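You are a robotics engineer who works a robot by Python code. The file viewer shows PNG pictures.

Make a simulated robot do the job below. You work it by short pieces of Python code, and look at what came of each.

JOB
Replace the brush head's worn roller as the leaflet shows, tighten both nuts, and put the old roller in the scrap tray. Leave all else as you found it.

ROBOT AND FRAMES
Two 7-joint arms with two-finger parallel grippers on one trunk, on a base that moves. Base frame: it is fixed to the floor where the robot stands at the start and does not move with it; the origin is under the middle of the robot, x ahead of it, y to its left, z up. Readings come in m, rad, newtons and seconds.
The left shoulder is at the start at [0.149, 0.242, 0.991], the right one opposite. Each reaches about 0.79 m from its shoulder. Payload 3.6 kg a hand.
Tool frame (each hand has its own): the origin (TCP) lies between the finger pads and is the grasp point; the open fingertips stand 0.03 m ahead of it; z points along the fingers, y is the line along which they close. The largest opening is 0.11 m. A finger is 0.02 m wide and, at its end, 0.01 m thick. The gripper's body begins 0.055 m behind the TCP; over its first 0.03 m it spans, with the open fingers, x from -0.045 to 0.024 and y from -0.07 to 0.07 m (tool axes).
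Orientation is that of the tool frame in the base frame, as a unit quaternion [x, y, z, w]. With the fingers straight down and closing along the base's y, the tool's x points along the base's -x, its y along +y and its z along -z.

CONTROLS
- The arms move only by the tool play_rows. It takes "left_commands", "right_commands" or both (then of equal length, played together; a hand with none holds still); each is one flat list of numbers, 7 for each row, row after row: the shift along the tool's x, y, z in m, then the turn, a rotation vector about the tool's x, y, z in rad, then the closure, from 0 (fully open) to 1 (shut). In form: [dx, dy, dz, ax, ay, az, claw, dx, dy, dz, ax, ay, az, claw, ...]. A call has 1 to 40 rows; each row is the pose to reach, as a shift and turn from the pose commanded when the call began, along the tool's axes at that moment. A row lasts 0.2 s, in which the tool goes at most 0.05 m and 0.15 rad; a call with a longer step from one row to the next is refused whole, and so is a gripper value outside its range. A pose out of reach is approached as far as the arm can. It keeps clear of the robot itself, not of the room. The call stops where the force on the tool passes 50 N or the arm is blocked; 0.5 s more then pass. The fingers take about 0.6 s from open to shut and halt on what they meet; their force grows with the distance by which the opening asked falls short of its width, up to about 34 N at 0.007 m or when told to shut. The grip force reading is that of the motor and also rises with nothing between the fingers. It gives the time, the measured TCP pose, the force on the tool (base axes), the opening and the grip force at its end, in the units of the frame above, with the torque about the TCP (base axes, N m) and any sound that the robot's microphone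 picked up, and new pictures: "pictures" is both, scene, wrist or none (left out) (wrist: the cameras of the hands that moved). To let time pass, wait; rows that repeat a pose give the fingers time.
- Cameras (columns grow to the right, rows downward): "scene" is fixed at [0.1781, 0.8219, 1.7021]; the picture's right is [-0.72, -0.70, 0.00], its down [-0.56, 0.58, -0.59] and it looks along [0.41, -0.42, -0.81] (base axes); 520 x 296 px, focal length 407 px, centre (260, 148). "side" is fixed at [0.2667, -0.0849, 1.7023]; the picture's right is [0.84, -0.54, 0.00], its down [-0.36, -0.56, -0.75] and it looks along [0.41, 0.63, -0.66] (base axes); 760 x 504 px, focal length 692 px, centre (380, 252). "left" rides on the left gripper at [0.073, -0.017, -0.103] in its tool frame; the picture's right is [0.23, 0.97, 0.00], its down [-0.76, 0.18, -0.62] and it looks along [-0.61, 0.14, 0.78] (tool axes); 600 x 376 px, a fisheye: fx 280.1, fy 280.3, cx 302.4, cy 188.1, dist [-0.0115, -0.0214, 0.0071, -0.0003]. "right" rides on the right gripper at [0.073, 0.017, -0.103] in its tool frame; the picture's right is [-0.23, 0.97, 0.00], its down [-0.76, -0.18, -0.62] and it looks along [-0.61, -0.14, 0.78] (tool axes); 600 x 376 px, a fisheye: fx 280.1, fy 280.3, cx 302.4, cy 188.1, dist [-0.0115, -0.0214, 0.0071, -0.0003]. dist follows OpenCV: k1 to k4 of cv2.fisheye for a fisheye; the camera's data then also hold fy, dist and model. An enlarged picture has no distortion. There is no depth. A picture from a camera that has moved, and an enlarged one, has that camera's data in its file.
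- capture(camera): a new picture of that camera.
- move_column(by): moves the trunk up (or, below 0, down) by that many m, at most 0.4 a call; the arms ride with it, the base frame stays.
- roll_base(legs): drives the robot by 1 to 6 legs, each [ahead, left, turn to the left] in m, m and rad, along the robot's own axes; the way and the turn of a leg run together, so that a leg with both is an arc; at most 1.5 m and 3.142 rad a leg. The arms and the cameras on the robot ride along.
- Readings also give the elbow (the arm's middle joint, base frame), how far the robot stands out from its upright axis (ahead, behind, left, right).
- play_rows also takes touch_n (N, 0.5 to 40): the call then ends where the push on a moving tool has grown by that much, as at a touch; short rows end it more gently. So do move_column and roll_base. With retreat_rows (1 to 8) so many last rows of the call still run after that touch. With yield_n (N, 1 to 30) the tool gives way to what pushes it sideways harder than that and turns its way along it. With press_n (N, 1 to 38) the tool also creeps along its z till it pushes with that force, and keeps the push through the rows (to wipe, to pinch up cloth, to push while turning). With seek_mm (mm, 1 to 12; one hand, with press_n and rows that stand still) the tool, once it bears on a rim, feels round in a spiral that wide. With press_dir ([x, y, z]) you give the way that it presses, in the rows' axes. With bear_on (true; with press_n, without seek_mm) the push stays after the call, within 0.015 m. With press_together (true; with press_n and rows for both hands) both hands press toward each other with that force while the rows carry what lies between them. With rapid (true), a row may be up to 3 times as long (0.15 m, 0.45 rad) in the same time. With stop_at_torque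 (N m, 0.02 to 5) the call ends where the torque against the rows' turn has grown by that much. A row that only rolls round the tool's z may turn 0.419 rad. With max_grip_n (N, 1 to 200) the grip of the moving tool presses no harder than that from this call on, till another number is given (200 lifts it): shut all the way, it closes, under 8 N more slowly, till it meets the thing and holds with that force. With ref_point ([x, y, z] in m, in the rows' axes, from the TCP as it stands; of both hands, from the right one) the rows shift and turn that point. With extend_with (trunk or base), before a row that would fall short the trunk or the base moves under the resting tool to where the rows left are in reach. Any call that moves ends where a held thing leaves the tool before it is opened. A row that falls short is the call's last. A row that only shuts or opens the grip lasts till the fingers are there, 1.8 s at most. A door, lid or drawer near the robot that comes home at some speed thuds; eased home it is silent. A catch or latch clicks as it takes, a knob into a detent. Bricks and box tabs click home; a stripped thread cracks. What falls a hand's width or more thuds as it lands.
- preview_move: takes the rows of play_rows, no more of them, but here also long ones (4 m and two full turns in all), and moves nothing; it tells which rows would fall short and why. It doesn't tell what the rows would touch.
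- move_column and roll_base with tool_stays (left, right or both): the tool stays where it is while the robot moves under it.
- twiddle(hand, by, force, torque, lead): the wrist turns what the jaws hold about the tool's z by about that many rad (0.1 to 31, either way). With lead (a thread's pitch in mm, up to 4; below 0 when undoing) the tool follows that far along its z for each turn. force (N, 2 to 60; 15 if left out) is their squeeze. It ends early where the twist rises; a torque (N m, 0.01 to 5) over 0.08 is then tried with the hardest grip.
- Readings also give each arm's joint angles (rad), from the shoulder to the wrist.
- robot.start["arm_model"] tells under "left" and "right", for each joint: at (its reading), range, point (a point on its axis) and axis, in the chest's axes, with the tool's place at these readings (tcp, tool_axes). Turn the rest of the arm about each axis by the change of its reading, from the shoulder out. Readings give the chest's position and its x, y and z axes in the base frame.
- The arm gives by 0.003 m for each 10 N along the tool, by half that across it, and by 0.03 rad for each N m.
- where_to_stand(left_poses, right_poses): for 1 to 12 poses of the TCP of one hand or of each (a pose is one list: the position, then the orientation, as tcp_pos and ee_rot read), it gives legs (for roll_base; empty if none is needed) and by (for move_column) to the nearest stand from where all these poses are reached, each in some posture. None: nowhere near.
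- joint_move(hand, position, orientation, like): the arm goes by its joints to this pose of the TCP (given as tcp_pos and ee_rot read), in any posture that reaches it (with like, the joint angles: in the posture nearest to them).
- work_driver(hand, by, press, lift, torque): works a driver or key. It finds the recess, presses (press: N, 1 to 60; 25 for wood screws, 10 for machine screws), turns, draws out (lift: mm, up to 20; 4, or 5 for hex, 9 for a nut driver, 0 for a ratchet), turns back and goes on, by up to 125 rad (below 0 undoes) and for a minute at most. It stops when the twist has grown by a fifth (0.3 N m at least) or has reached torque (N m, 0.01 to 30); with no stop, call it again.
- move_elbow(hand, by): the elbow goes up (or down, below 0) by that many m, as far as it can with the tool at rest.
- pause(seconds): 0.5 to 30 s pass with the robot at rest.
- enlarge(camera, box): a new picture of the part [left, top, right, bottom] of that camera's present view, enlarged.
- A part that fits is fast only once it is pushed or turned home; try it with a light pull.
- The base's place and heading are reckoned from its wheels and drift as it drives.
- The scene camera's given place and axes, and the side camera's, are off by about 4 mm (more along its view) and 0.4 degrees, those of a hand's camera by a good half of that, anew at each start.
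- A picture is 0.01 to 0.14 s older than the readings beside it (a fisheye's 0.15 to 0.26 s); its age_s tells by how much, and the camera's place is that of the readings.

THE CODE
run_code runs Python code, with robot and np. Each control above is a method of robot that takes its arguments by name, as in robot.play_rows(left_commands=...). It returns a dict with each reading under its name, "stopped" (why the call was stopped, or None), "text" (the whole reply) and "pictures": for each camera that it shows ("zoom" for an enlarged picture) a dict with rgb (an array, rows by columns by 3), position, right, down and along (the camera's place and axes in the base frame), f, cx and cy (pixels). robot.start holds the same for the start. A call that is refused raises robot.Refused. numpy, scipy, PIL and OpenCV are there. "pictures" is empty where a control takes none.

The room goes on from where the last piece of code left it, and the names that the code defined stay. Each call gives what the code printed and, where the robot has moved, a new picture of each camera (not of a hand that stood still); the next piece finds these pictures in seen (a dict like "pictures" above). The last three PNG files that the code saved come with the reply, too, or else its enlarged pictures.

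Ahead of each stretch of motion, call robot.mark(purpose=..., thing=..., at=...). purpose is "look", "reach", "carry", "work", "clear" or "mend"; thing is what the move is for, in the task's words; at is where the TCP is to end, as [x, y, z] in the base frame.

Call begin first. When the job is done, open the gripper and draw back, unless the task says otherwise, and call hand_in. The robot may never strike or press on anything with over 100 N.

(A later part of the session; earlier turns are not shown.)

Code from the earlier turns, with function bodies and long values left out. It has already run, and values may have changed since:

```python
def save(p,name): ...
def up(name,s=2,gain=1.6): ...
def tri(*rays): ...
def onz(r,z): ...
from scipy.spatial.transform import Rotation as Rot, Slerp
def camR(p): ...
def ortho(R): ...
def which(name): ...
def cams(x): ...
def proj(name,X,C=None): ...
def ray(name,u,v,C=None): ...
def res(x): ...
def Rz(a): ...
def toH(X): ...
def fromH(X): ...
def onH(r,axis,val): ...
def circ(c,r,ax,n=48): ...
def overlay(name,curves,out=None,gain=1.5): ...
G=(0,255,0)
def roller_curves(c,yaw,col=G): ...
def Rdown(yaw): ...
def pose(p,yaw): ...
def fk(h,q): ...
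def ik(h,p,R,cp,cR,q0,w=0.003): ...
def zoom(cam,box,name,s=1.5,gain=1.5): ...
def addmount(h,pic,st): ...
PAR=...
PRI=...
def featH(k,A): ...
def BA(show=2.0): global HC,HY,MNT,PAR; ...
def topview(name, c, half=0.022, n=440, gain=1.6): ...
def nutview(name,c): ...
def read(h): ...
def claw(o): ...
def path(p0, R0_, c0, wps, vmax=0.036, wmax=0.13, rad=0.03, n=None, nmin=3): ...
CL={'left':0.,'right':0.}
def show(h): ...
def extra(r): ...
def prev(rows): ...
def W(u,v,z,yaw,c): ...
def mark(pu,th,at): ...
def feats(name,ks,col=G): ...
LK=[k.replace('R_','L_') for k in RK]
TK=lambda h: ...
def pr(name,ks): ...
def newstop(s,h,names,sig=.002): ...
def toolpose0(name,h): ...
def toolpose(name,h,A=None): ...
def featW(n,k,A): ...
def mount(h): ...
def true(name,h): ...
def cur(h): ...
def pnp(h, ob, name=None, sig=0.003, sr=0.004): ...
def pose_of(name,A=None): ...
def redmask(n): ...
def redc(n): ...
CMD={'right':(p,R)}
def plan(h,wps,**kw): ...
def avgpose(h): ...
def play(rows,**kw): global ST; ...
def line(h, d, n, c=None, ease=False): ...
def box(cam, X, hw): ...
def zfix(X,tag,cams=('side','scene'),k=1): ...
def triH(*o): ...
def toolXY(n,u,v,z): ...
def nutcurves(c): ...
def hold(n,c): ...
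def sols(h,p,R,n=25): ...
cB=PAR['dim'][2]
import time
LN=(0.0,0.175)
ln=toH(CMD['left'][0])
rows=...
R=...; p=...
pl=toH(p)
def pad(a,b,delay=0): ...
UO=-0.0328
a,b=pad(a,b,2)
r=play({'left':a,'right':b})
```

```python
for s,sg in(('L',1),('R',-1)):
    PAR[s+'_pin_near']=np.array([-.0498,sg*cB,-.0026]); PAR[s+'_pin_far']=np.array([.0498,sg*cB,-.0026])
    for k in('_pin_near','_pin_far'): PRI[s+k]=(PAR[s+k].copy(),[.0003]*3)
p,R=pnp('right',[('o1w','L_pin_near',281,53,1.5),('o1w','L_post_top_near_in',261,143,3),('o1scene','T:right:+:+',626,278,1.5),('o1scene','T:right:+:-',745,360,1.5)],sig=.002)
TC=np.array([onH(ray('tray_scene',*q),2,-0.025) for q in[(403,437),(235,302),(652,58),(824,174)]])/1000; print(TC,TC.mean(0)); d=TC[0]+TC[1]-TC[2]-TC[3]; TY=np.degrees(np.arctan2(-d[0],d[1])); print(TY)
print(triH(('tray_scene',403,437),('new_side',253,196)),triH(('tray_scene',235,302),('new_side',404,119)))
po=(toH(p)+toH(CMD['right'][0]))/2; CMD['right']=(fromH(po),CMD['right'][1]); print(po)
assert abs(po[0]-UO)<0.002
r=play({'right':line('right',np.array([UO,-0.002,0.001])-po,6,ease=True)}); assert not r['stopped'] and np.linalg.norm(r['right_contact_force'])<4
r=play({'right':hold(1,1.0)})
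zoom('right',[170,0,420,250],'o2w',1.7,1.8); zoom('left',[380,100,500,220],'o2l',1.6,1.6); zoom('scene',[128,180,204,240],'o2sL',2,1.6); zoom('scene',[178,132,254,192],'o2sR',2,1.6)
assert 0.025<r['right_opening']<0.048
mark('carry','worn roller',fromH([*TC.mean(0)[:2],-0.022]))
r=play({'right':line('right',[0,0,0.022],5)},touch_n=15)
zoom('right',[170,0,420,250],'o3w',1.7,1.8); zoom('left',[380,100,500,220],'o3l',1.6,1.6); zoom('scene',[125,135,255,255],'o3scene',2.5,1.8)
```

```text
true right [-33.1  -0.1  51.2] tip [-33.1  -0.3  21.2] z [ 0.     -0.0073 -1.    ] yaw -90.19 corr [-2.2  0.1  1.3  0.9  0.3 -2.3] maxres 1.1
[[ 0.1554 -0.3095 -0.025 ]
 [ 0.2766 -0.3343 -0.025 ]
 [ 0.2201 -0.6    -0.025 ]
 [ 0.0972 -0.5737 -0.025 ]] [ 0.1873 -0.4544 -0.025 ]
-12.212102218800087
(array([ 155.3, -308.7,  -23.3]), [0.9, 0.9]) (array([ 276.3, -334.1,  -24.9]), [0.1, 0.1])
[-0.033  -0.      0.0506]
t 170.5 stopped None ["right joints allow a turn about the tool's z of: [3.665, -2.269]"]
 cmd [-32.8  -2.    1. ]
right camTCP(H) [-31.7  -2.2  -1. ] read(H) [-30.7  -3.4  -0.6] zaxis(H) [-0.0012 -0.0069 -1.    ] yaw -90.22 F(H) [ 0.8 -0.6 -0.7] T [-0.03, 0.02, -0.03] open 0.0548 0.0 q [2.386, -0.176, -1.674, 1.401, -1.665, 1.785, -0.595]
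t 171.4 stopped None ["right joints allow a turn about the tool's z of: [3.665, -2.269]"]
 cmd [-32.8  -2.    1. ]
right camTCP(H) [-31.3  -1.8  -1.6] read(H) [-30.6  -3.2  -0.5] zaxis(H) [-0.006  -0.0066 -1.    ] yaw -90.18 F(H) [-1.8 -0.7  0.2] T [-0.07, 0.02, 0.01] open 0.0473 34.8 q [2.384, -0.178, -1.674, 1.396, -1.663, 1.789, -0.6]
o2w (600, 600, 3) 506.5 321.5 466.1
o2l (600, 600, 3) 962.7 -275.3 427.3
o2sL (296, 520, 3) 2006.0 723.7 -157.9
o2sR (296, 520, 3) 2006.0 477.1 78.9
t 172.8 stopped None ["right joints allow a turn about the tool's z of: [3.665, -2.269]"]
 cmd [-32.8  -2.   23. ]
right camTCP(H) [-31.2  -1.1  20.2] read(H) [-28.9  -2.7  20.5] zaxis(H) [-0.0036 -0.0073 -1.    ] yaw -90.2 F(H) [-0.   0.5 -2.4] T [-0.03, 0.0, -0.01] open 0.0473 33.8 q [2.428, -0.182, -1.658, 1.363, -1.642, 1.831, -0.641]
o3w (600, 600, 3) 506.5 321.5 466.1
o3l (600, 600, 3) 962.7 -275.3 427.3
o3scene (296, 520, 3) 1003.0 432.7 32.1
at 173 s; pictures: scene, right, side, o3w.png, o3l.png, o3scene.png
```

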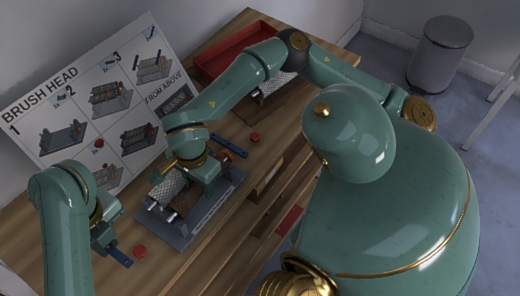

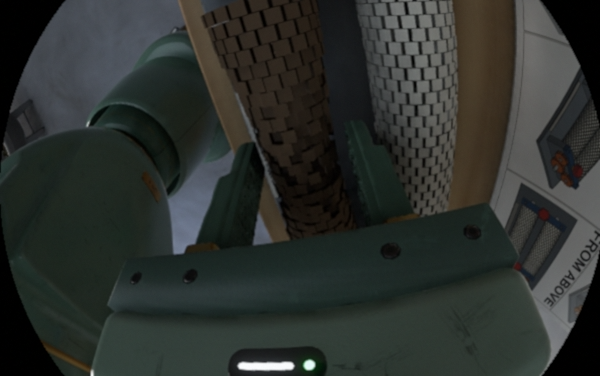

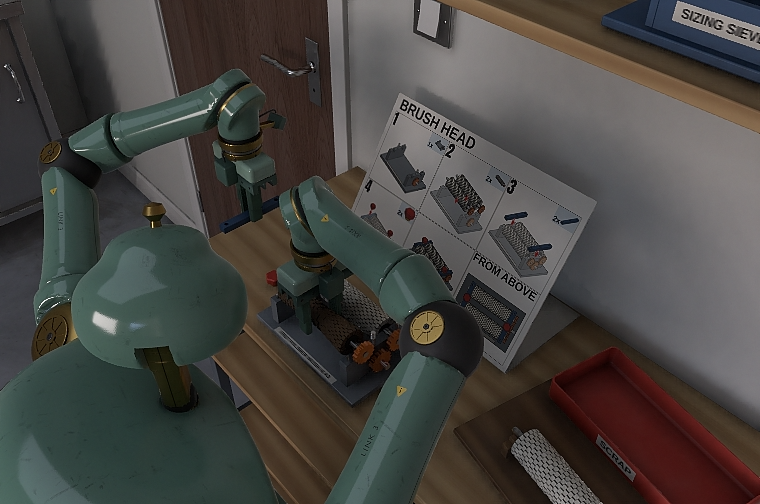

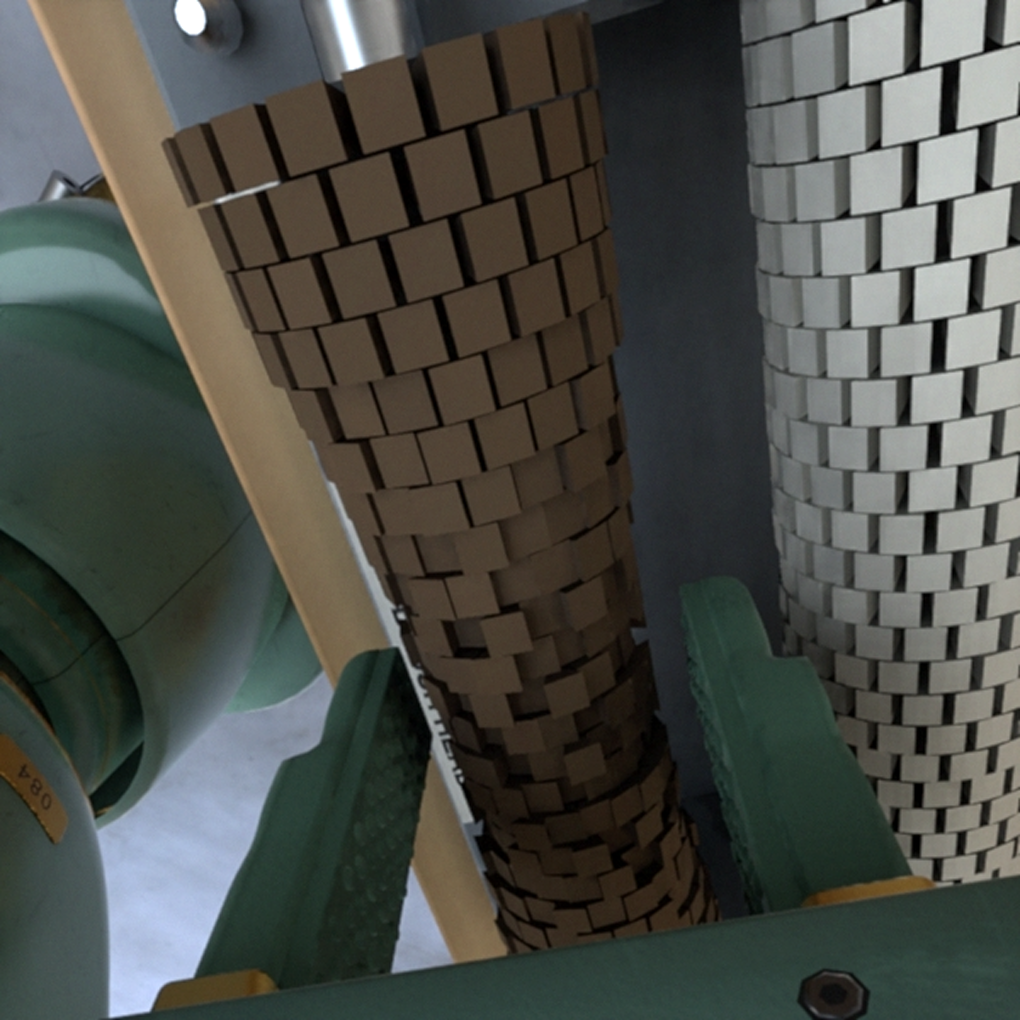

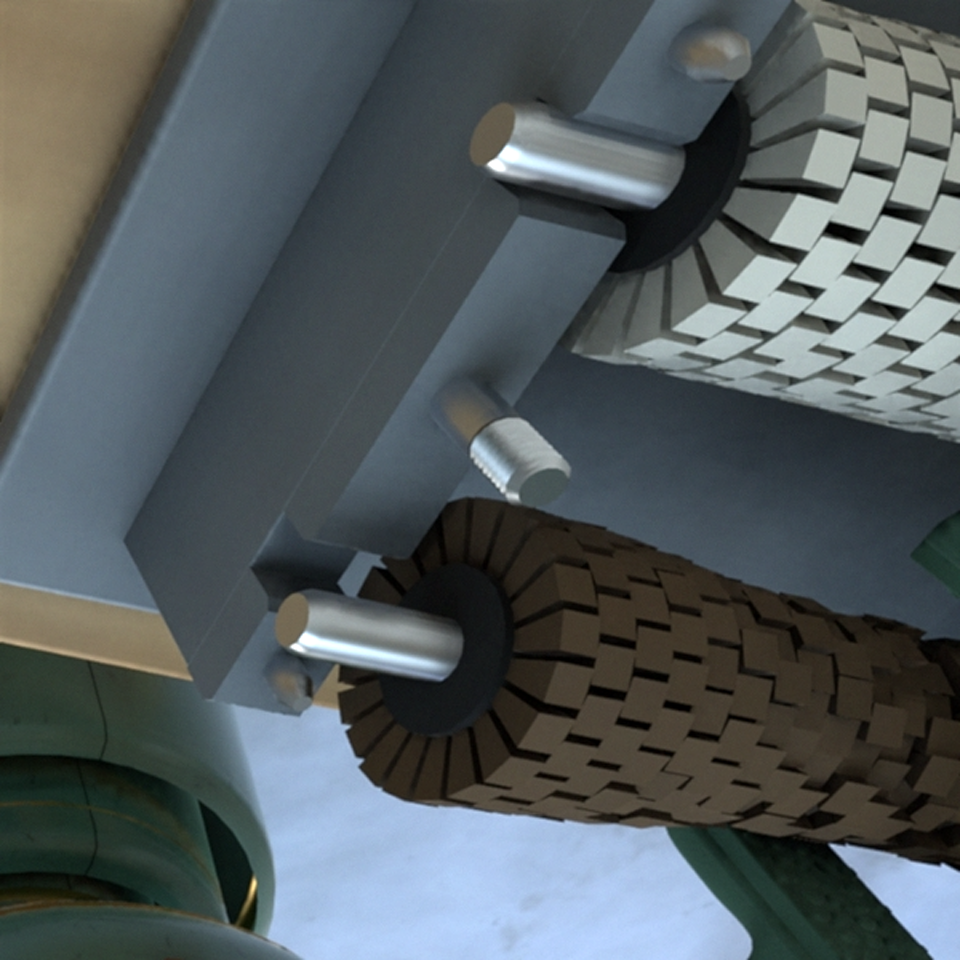

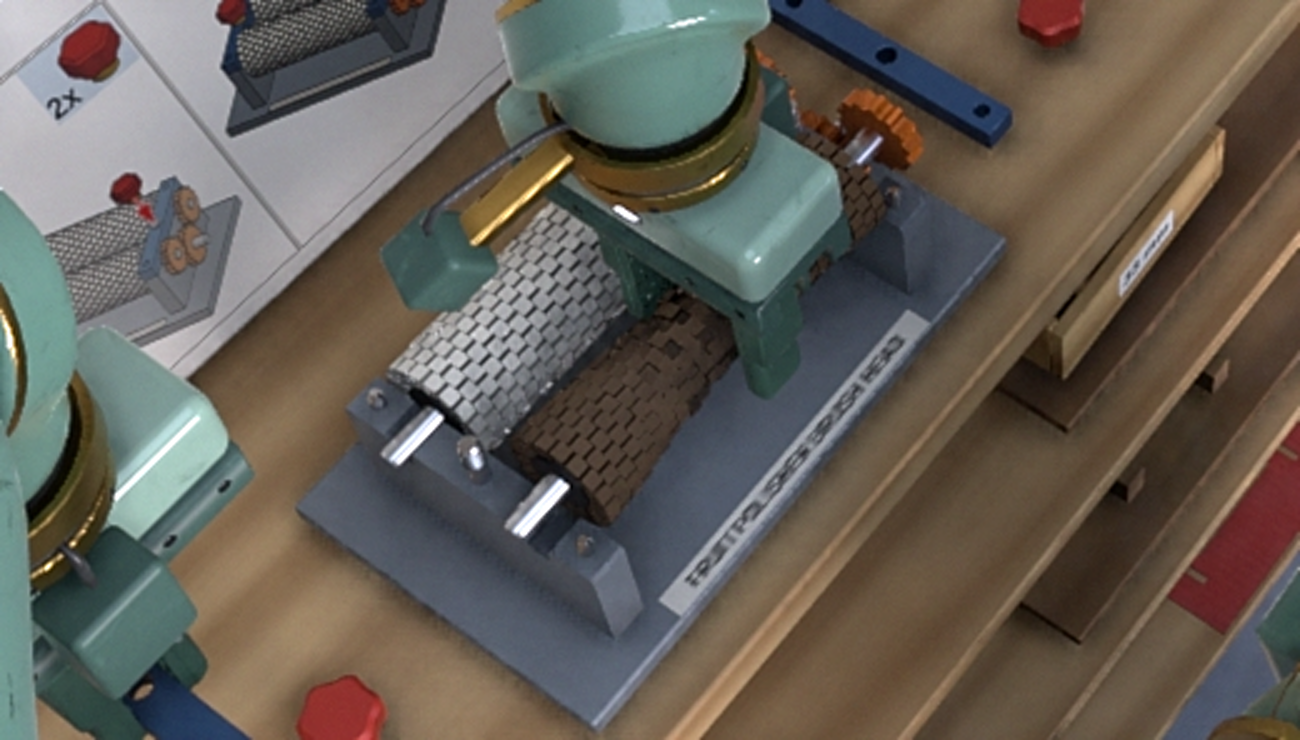

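```python
tc=TC.mean(0); ty=-90+TY
rows=plan('right',[W(UO,-0.002,0.085,-90,1),W(0.03,-0.28,0.085,-97,1),W(tc[0],tc[1]+.002,0.06,ty,1),W(tc[0],tc[1]+.002,-0.012,ty,1)],vmax=0.036,rad=0.025); print(len(rows)); prev({'right':rows})
r=play({'right':rows}); assert not r['stopped']
r=play({'right':line('right',[0,0,-0.016],9)},touch_n=3.0)
zoom('right',[120,0,480,260],'t1w',1.5,1.8); zoom('scene',[185,10,335,130],'t1scene',2.5,1.8); zoom('side',[250,250,430,410],'t1side',1.6,2.2)
```

```text
23
every row is in reach
t 178.0 stopped None ["right joints allow a turn about the tool's z of: [4.712, -1.396]"]
 cmd [ 187.3 -452.4  -12. ]
right camTCP(H) [ 191.7 -453.7  -12.5] read(H) [ 192.6 -453.6  -11.3] zaxis(H) [-0.0043 -0.0076 -1.    ] yaw -101.98 F(H) [ 0.9  0.3 -2.1] T [0.03, 0.03, 0.04] open 0.0473 34.4 q [2.349, 0.6, -2.032, 1.04, -1.785, 1.894, -1.614]
t 180.0 stopped stopped in row 8 (right hand): the force on the tool changed by as much as was asked; the commanded pose now lies on the row's line, as far along as the tool got ["right joints allow a turn about the tool's z of: [4.712, -1.396]", "stopped in row 8 (right hand): the force on the tool changed by as much as was asked; the commanded pose now lies on the row's line, as far along as the tool got"]
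 cmd [ 191.  -454.   -20.3]
right camTCP(H) [ 190.5 -453.9  -20. ] read(H) [ 191.5 -453.6  -21.1] zaxis(H) [-0.0039 -0.0093 -0.9999] yaw -101.93 F(H) [ 0.1 -0.5 -1.8] T [0.01, 0.02, 0.04] open 0.0473 33.8 q [2.334, 0.611, -2.026, 1.058, -1.787, 1.873, -1.595]
t1w (600, 600, 3) 309.6 306.0 409.1
t1scene (296, 520, 3) 1003.0 260.0 340.4
t1side (504, 760, 3) 2180.9 506.0 6.3
at 180 s; pictures: scene, right, side, t1w.png, t1scene.png, t1side.png
```

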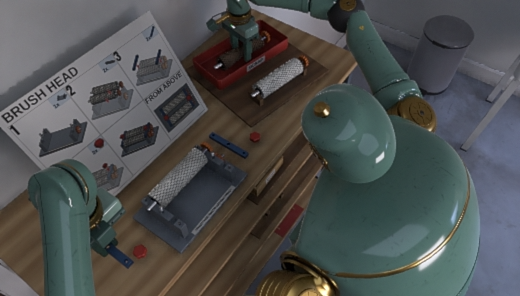

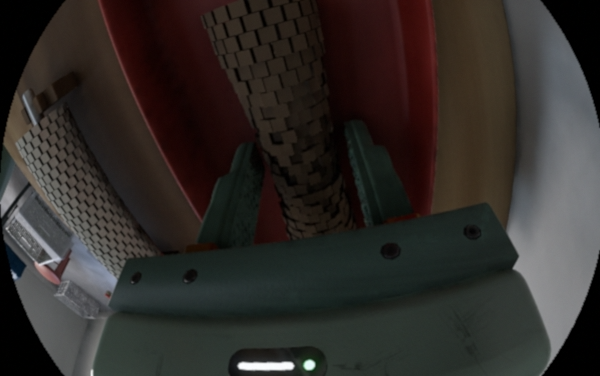

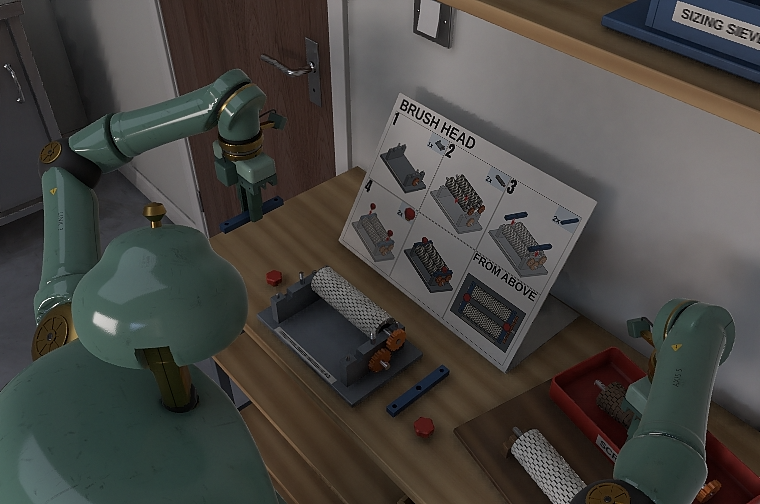

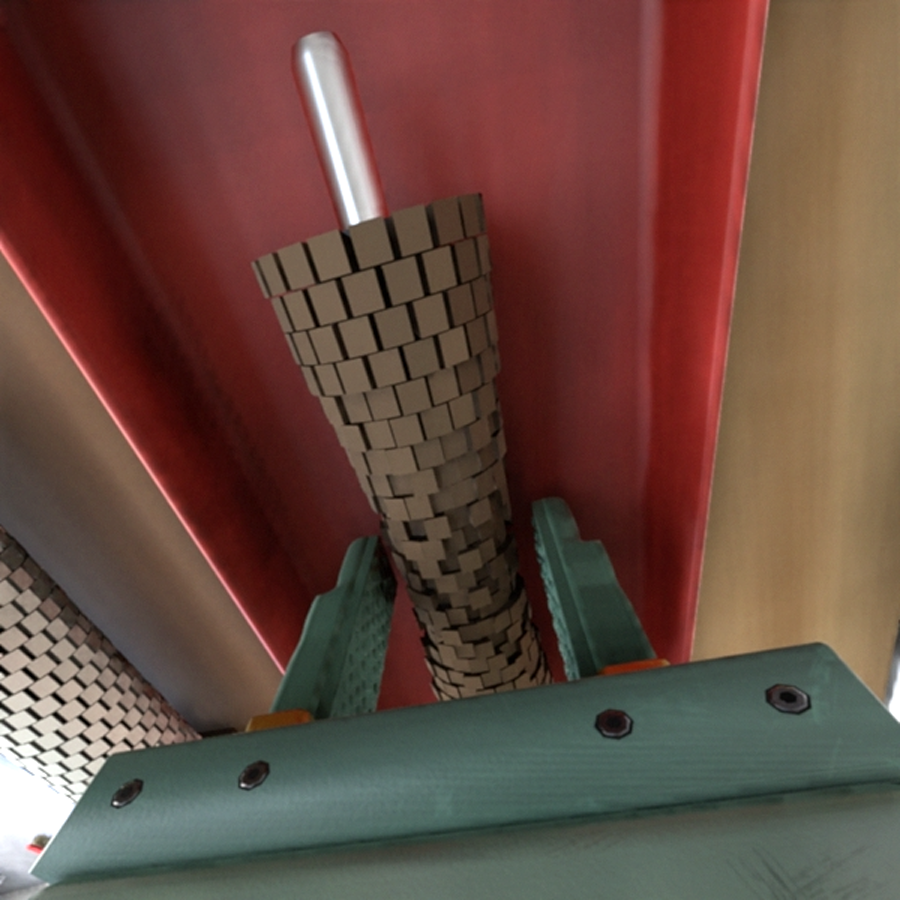

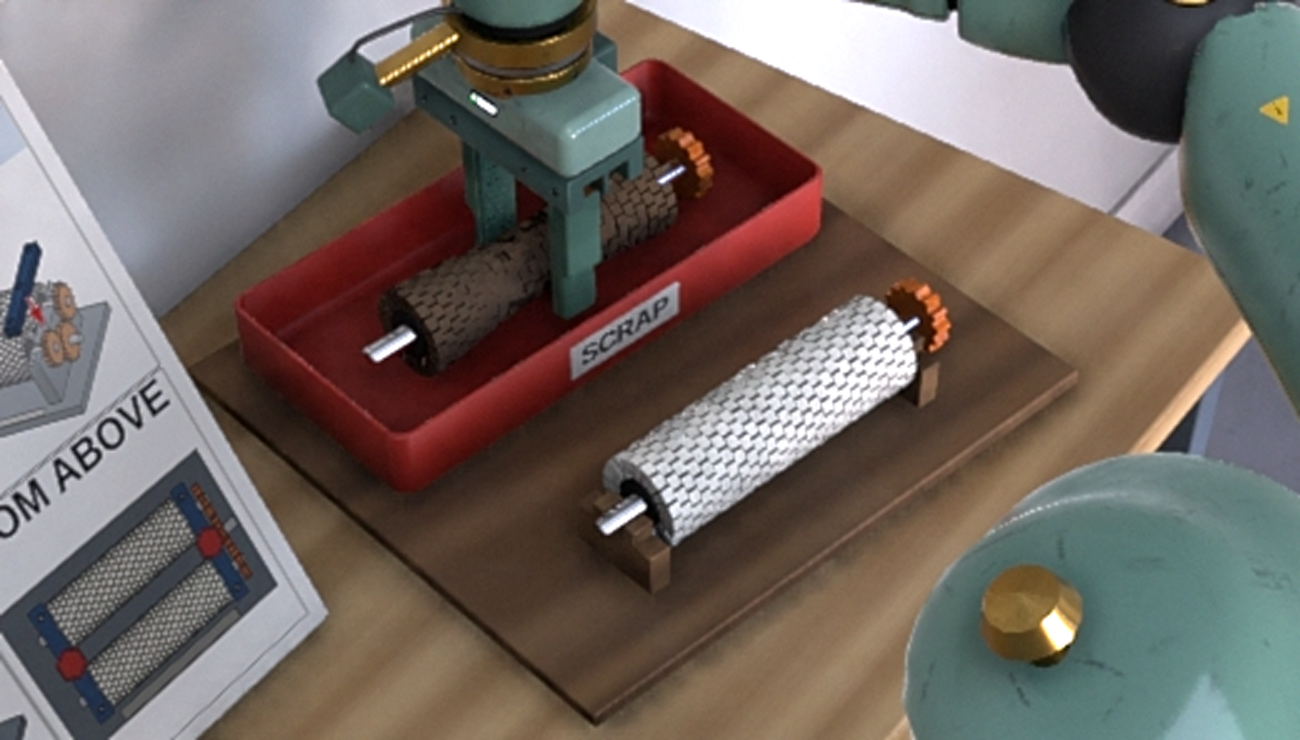

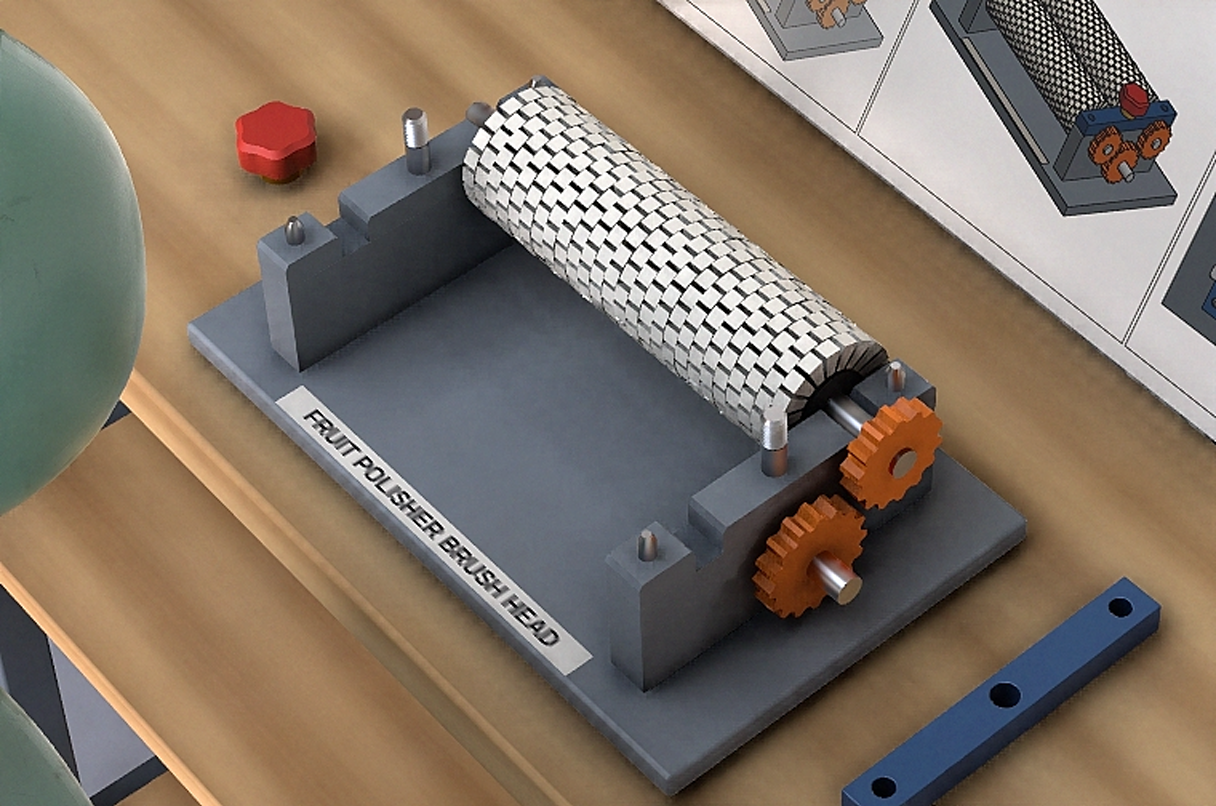

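```python
s0=triH(('new_scene',151*2.5,217*2.5),('new_side',159,320)); print(s0); s0=s0[0]/1000
g=onH(ray('new_scene',351*2.5,86*2.5),2,s0[2])/1000; d=s0-g; ny=np.degrees(np.arctan2(-d[0],d[1])); nc=s0-d/np.linalg.norm(d)*0.100; print(g,np.linalg.norm(d),ny,nc)
pt=np.array([0.1885,-0.453,-0.0205]); CMD['right']=(fromH(pt),CMD['right'][1])
ng=nc-d/np.linalg.norm(d)*0.002
mark('clear','worn roller',fromH([pt[0],pt[1],0.045]))
r=play({'right':hold(1,claw(0.064))})
mark('reach','new roller',fromH(ng+[0,0,0.0175]))
rows=plan('right',[W(pt[0],pt[1],0.05,ty,claw(.064)),W(ng[0],ng[1],0.058,-90+ny,claw(.064)),W(ng[0],ng[1],0.03,-90+ny,claw(.064))],vmax=0.032,rad=0.02); prev({'right':rows})
r=play({'right':rows}); time.sleep(.4)
zoom('right',[140,0,460,250],'w1w',1.9,1.6); zoom('scene',[230,40,330,115],'w1scene',2.5,1.8); zoom('side',[490,400,640,504],'w1side',1.6,2.2)
for n in('w1w','w1scene','w1side'): pr(n,TK('right'))
```

```text
(array([  53.4, -323.5,  -32.5]), [0.2, 0.2])
[ 0.0087 -0.5173 -0.0325] 0.19889977774145218 -12.98472022262901 [ 0.0309 -0.4209 -0.0325]
t 180.8 stopped None ["right joints allow a turn about the tool's z of: [4.712, -1.396]"]
 cmd [ 188.5 -453.   -20.5]
right camTCP(H) [ 190.1 -451.1  -20. ] read(H) [ 191.1 -453.2  -19.9] zaxis(H) [-0.0063 -0.0084 -0.9999] yaw -102.06 F(H) [ 1.2  0.  -0.6] T [0.02, 0.02, -0.03] open 0.064 0.0 q [2.332, 0.607, -2.026, 1.054, -1.787, 1.874, -1.597]
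every row is in reach
t 183.5 stopped None ["right joints allow a turn about the tool's z of: [4.712, -1.745]"]
 cmd [  30.5 -422.9   30. ]
right camTCP(H) [  31.2 -422.5   28.8] read(H) [  32.7 -423.7   29.4] zaxis(H) [ 0.0032 -0.0109 -0.9999] yaw -102.99 F(H) [ 0.6 -0.6 -0.6] T [-0.02, -0.01, -0.01] open 0.064 0.0 q [2.623, 0.972, -1.979, 1.871, -1.84, 1.995, -1.178]
w1w (600, 600, 3) 368.0 306.2 429.8
w1scene (296, 520, 3) 1604.8 181.1 426.2
w1side (504, 760, 3) 3355.3 -516.5 -717.2
w1w {'T:right:+:+': (732.0, 639.0), 'T:right:+:-': (424.0, 705.0), 'T:right:-:+': (741.0, 722.0), 'T:right:-:-': (455.0, 778.0)}
w1scene {'T:right:+:+': (538.0, 239.0), 'T:right:+:-': (698.0, 360.0), 'T:right:-:+': (588.0, 207.0), 'T:right:-:-': (748.0, 326.0)}
w1side {'T:right:+:+': (758.0, 438.0), 'T:right:+:-': (448.0, 615.0), 'T:right:-:+': (839.0, 530.0), 'T:right:-:-': (527.0, 712.0)}
at 184 s; pictures: scene, right, side, w1w.png, w1scene.png, w1side.png
```

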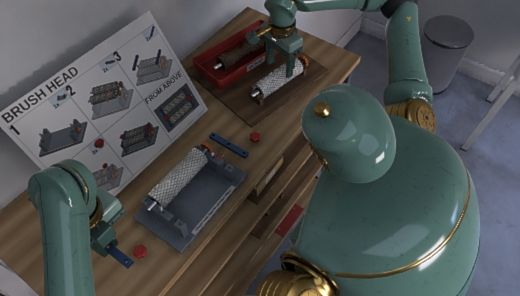

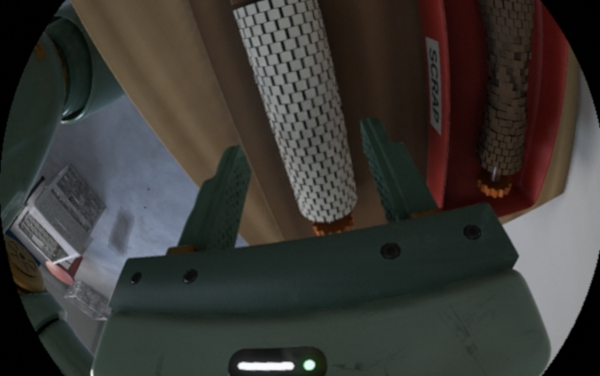

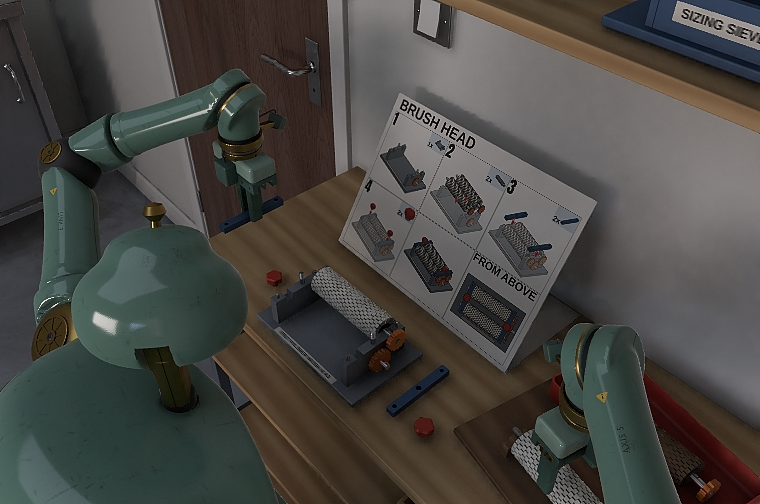

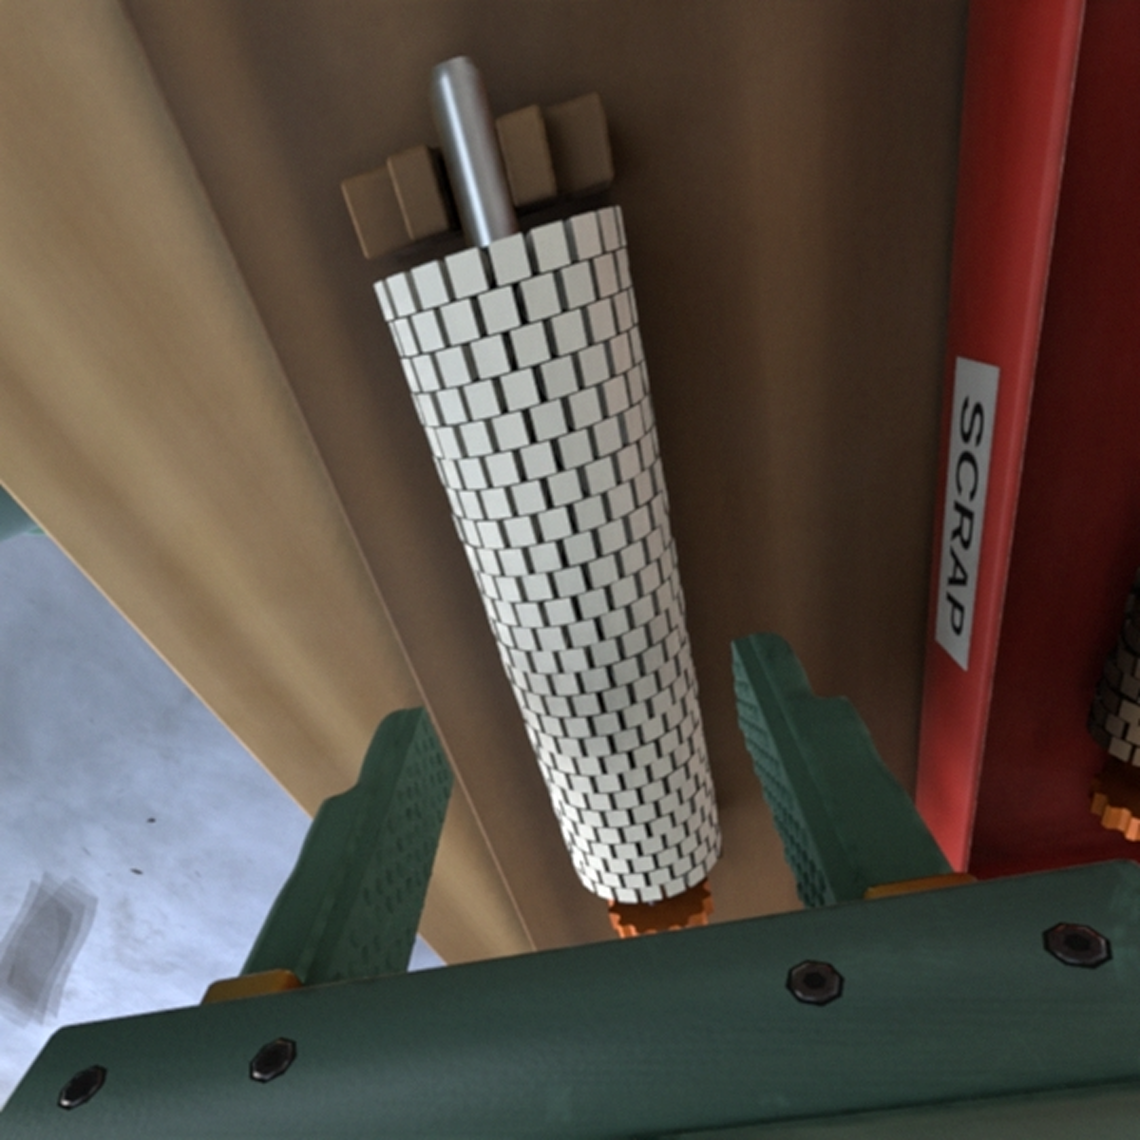

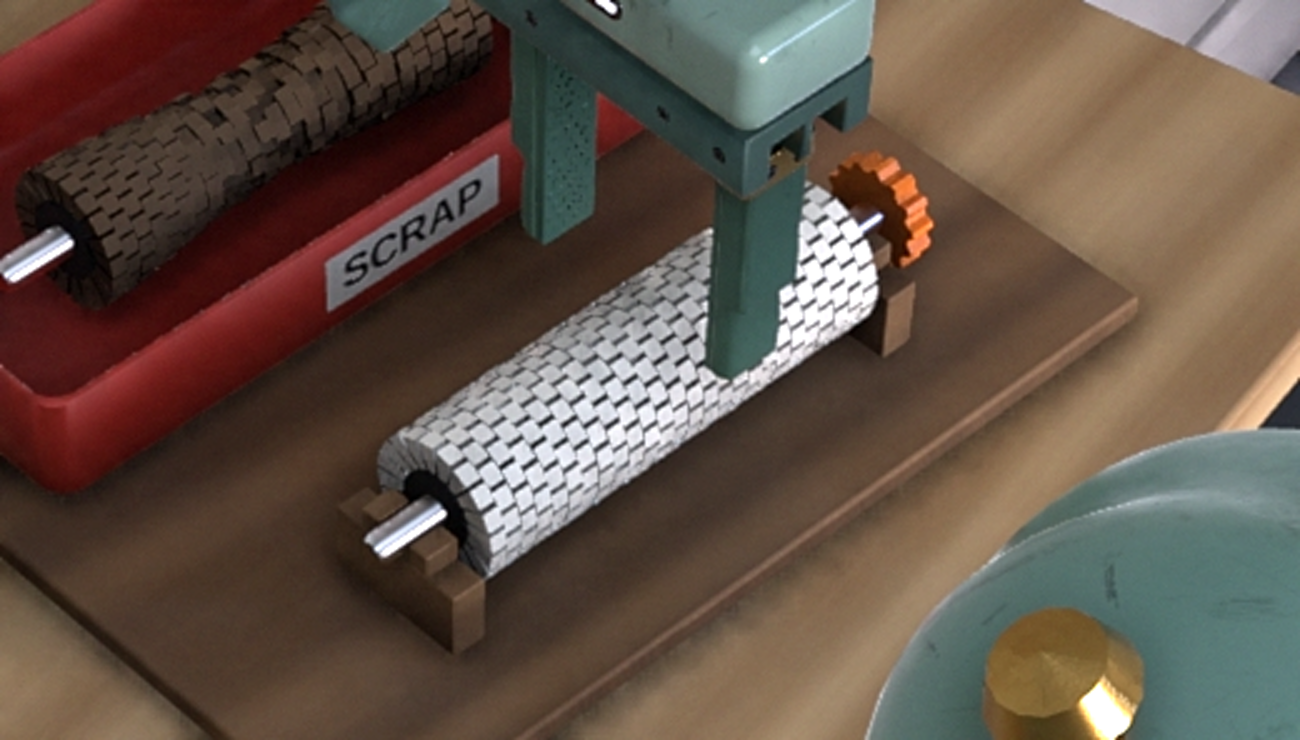

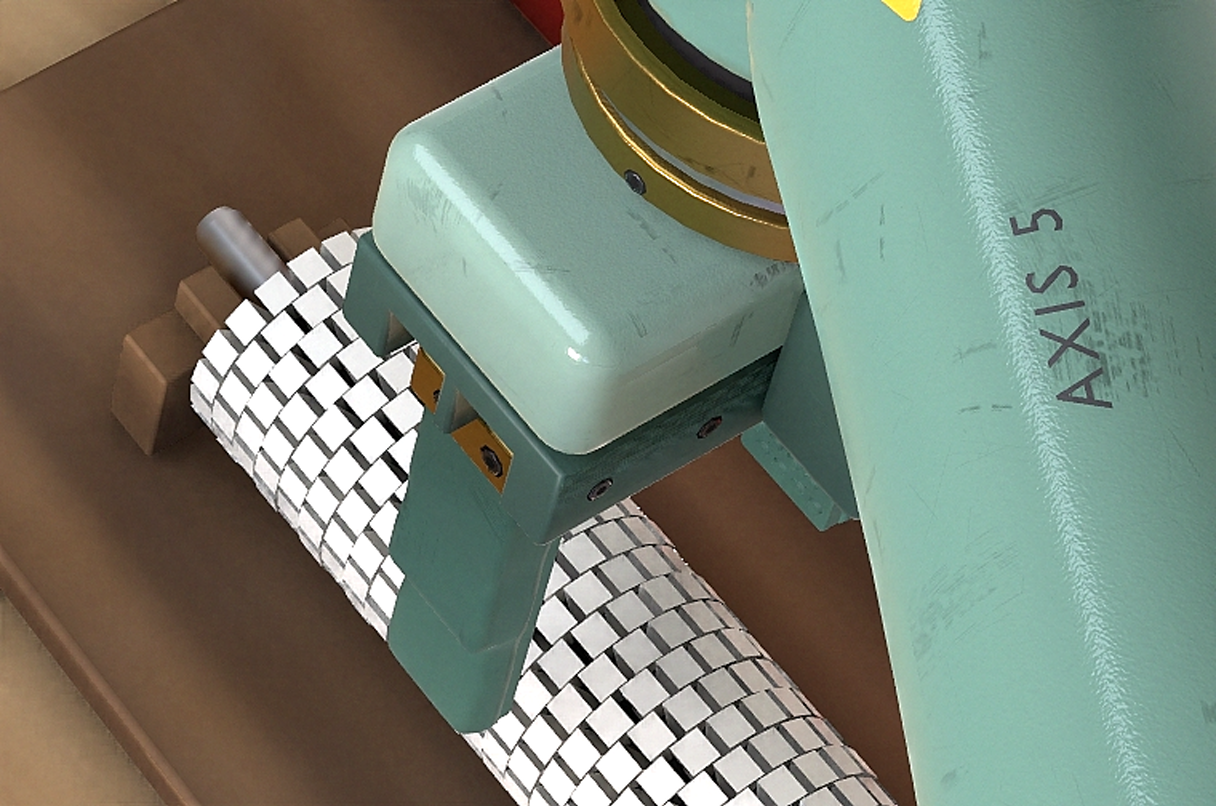

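```python
p,R=pnp('right',[('w1scene','T:right:+:+',546,246,1.5),('w1scene','T:right:-:+',595,213,1.5),('w1scene','T:right:+:-',706,366,2),('w1side','T:right:-:+',821,532,2)],name='w1w',sig=.002)
def rc(c,yaw):
    Rr=Rz(np.radians(yaw)); return [(fromH(circ([0,v,0],r_,1)@Rr.T+c),G) for v,r_ in((0.100,0.005),(0.0765,0.0235),(-0.0765,0.0235),(-0.099,0.019))]
overlay('w1w',rc(nc,ny))
# roller axis from the wrist picture alone
a=onH(ray('w1w',452,58),2,nc[2]); b=(onH(ray('w1w',577,872),2,nc[2])+onH(ray('w1w',721,845),2,nc[2]))/2; a2=(onH(ray('w1w',373,285),2,nc[2])+onH(ray('w1w',622,206),2,nc[2]))/2
d=a2-b; print(a,a2,b,np.degrees(np.arctan2(-d[0],d[1])))
```

```text
true right [  29.3 -422.    30.1] tip [  29.4 -422.3    0.1] z [ 0.004  -0.0117 -0.9999] yaw -102.82 corr [-2.2  0.7  0.8 -0.3  0.5  1.5] maxres 1.1
[  55.0224 -322.0083  -32.5   ] [  49.2176 -345.2028  -32.5   ] [  16.7032 -496.0061  -32.5   ] -12.167187348915224
at 184 s; pictures: w1w_ov.png
```

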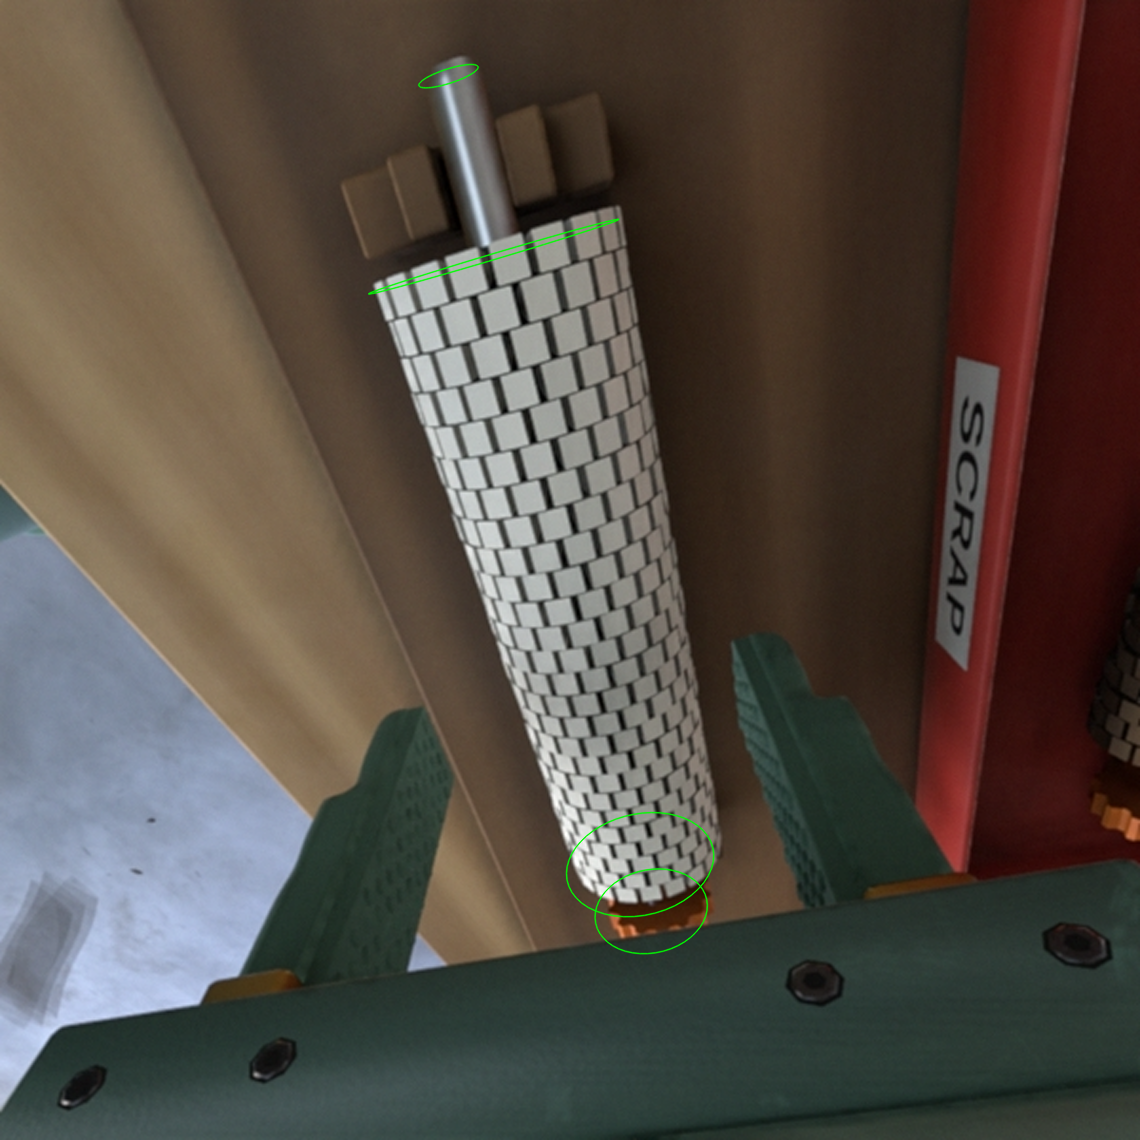

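```python
Rm=Slerp([0,1],Rot.from_matrix([CMD['right'][1],R]))(0.7).as_matrix()
CMD['right']=(p,Rm); ng=np.array([0.0324,-0.4224,-0.0155]); gy=-102.25
rows=plan('right',[W(ng[0],ng[1],0.015,gy,claw(.064)),W(*ng,gy,claw(.058))],vmax=0.018,rad=0.008)
r=play({'right':rows}); assert not r['stopped'] and np.linalg.norm(r['right_contact_force'])<4
r=play({'right':hold(1,1.0)}); assert 0.04<r['right_opening']<0.05
zoom('right',[120,0,480,260],'w2w',1.5,1.6)
mark('carry','new roller',fromH([UO,-0.002,0.001]))
rows=plan('right',[W(ng[0],ng[1],0.03,gy,1),W(ng[0]-.005,ng[1]+.03,0.085,gy+1,1),W(UO,-0.002,0.085,-90,1),W(UO,-0.002,0.036,-90,1)],vmax=0.032,rad=0.022); prev({'right':rows})
r=play({'right':rows}); time.sleep(.4)
zoom('right',[120,0,480,260],'w3w',2,1.6); zoom('left',[380,100,500,220],'w3l',1.6,1.6); zoom('scene',[125,135,255,255],'w3scene',2.5,1.6)
for n in('w3w','w3scene'): pr(n,['L_pin_near','L_pin_far','L_stud','R_stud']+TK('right'))
```

```text
t 184.8 stopped None ["right joints allow a turn about the tool's z of: [4.189, -1.92]"]
 cmd [  32.4 -422.4  -15.5]
right camTCP(H) [  34.9 -422.5  -16.1] read(H) [  36.6 -423.   -14.9] zaxis(H) [-0.0071  0.0018 -1.    ] yaw -102.53 F(H) [ 0.5 -0.3 -0.1] T [-0.01, -0.03, 0.01] open 0.058 0.0 q [2.517, 0.998, -1.981, 1.908, -1.859, 1.89, -1.121]
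t 185.9 stopped None ["right joints allow a turn about the tool's z of: [4.189, -1.92]"]
 cmd [  32.4 -422.4  -15.5]
right camTCP(H) [  34.6 -421.6  -15.2] read(H) [  36.6 -422.7  -15.3] zaxis(H) [ 0.0015  0.0041 -1.    ] yaw -102.48 F(H) [ 0.1 -0.  -0.1] T [0.13, 0.03, 0.02] open 0.047 34.1 q [2.515, 1.004, -1.977, 1.916, -1.862, 1.881, -1.112]
w2w (600, 600, 3) 309.6 306.0 409.1
every row is in reach
t 190.6 stopped None ["right joints allow a turn about the tool's z of: [3.665, -2.269]"]
 cmd [-32.8  -2.   36. ]
right camTCP(H) [-31.   -0.9  36. ] read(H) [-29.   -2.5  36.6] zaxis(H) [-0.0081  0.0026 -1.    ] yaw -89.99 F(H) [-0.3  0.1 -1.5] T [0.02, -0.03, 0.01] open 0.047 33.6 q [2.45, -0.178, -1.641, 1.337, -1.632, 1.862, -0.679]
w3w (600, 600, 3) 309.6 306.0 409.1
w3l (600, 600, 3) 962.7 -275.3 427.3
w3scene (296, 520, 3) 1003.0 432.7 32.1
w3w {'L_pin_near': (391.0, 278.0), 'L_pin_far': (1010.0, 77.0), 'L_stud': (687.0, 166.0), 'R_stud': (773.0, 953.0), 'T:right:+:+': (707.0, 669.0), 'T:right:+:-': (506.0, 712.0), 'T:right:-:+': (718.0, 741.0), 'T:right:-:-': (531.0, 778.0)}
w3scene {'L_pin_near': (583.0, 539.0), 'L_pin_far': (374.0, 393.0), 'L_stud': (468.0, 445.0), 'R_stud': (787.0, 106.0), 'T:right:+:+': (634.0, 297.0), 'T:right:+:-': (737.0, 363.0), 'T:right:-:+': (669.0, 259.0), 'T:right:-:-': (772.0, 324.0)}
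at 191 s; pictures: scene, right, side, w3w.png, w3l.png, w3scene.png
```

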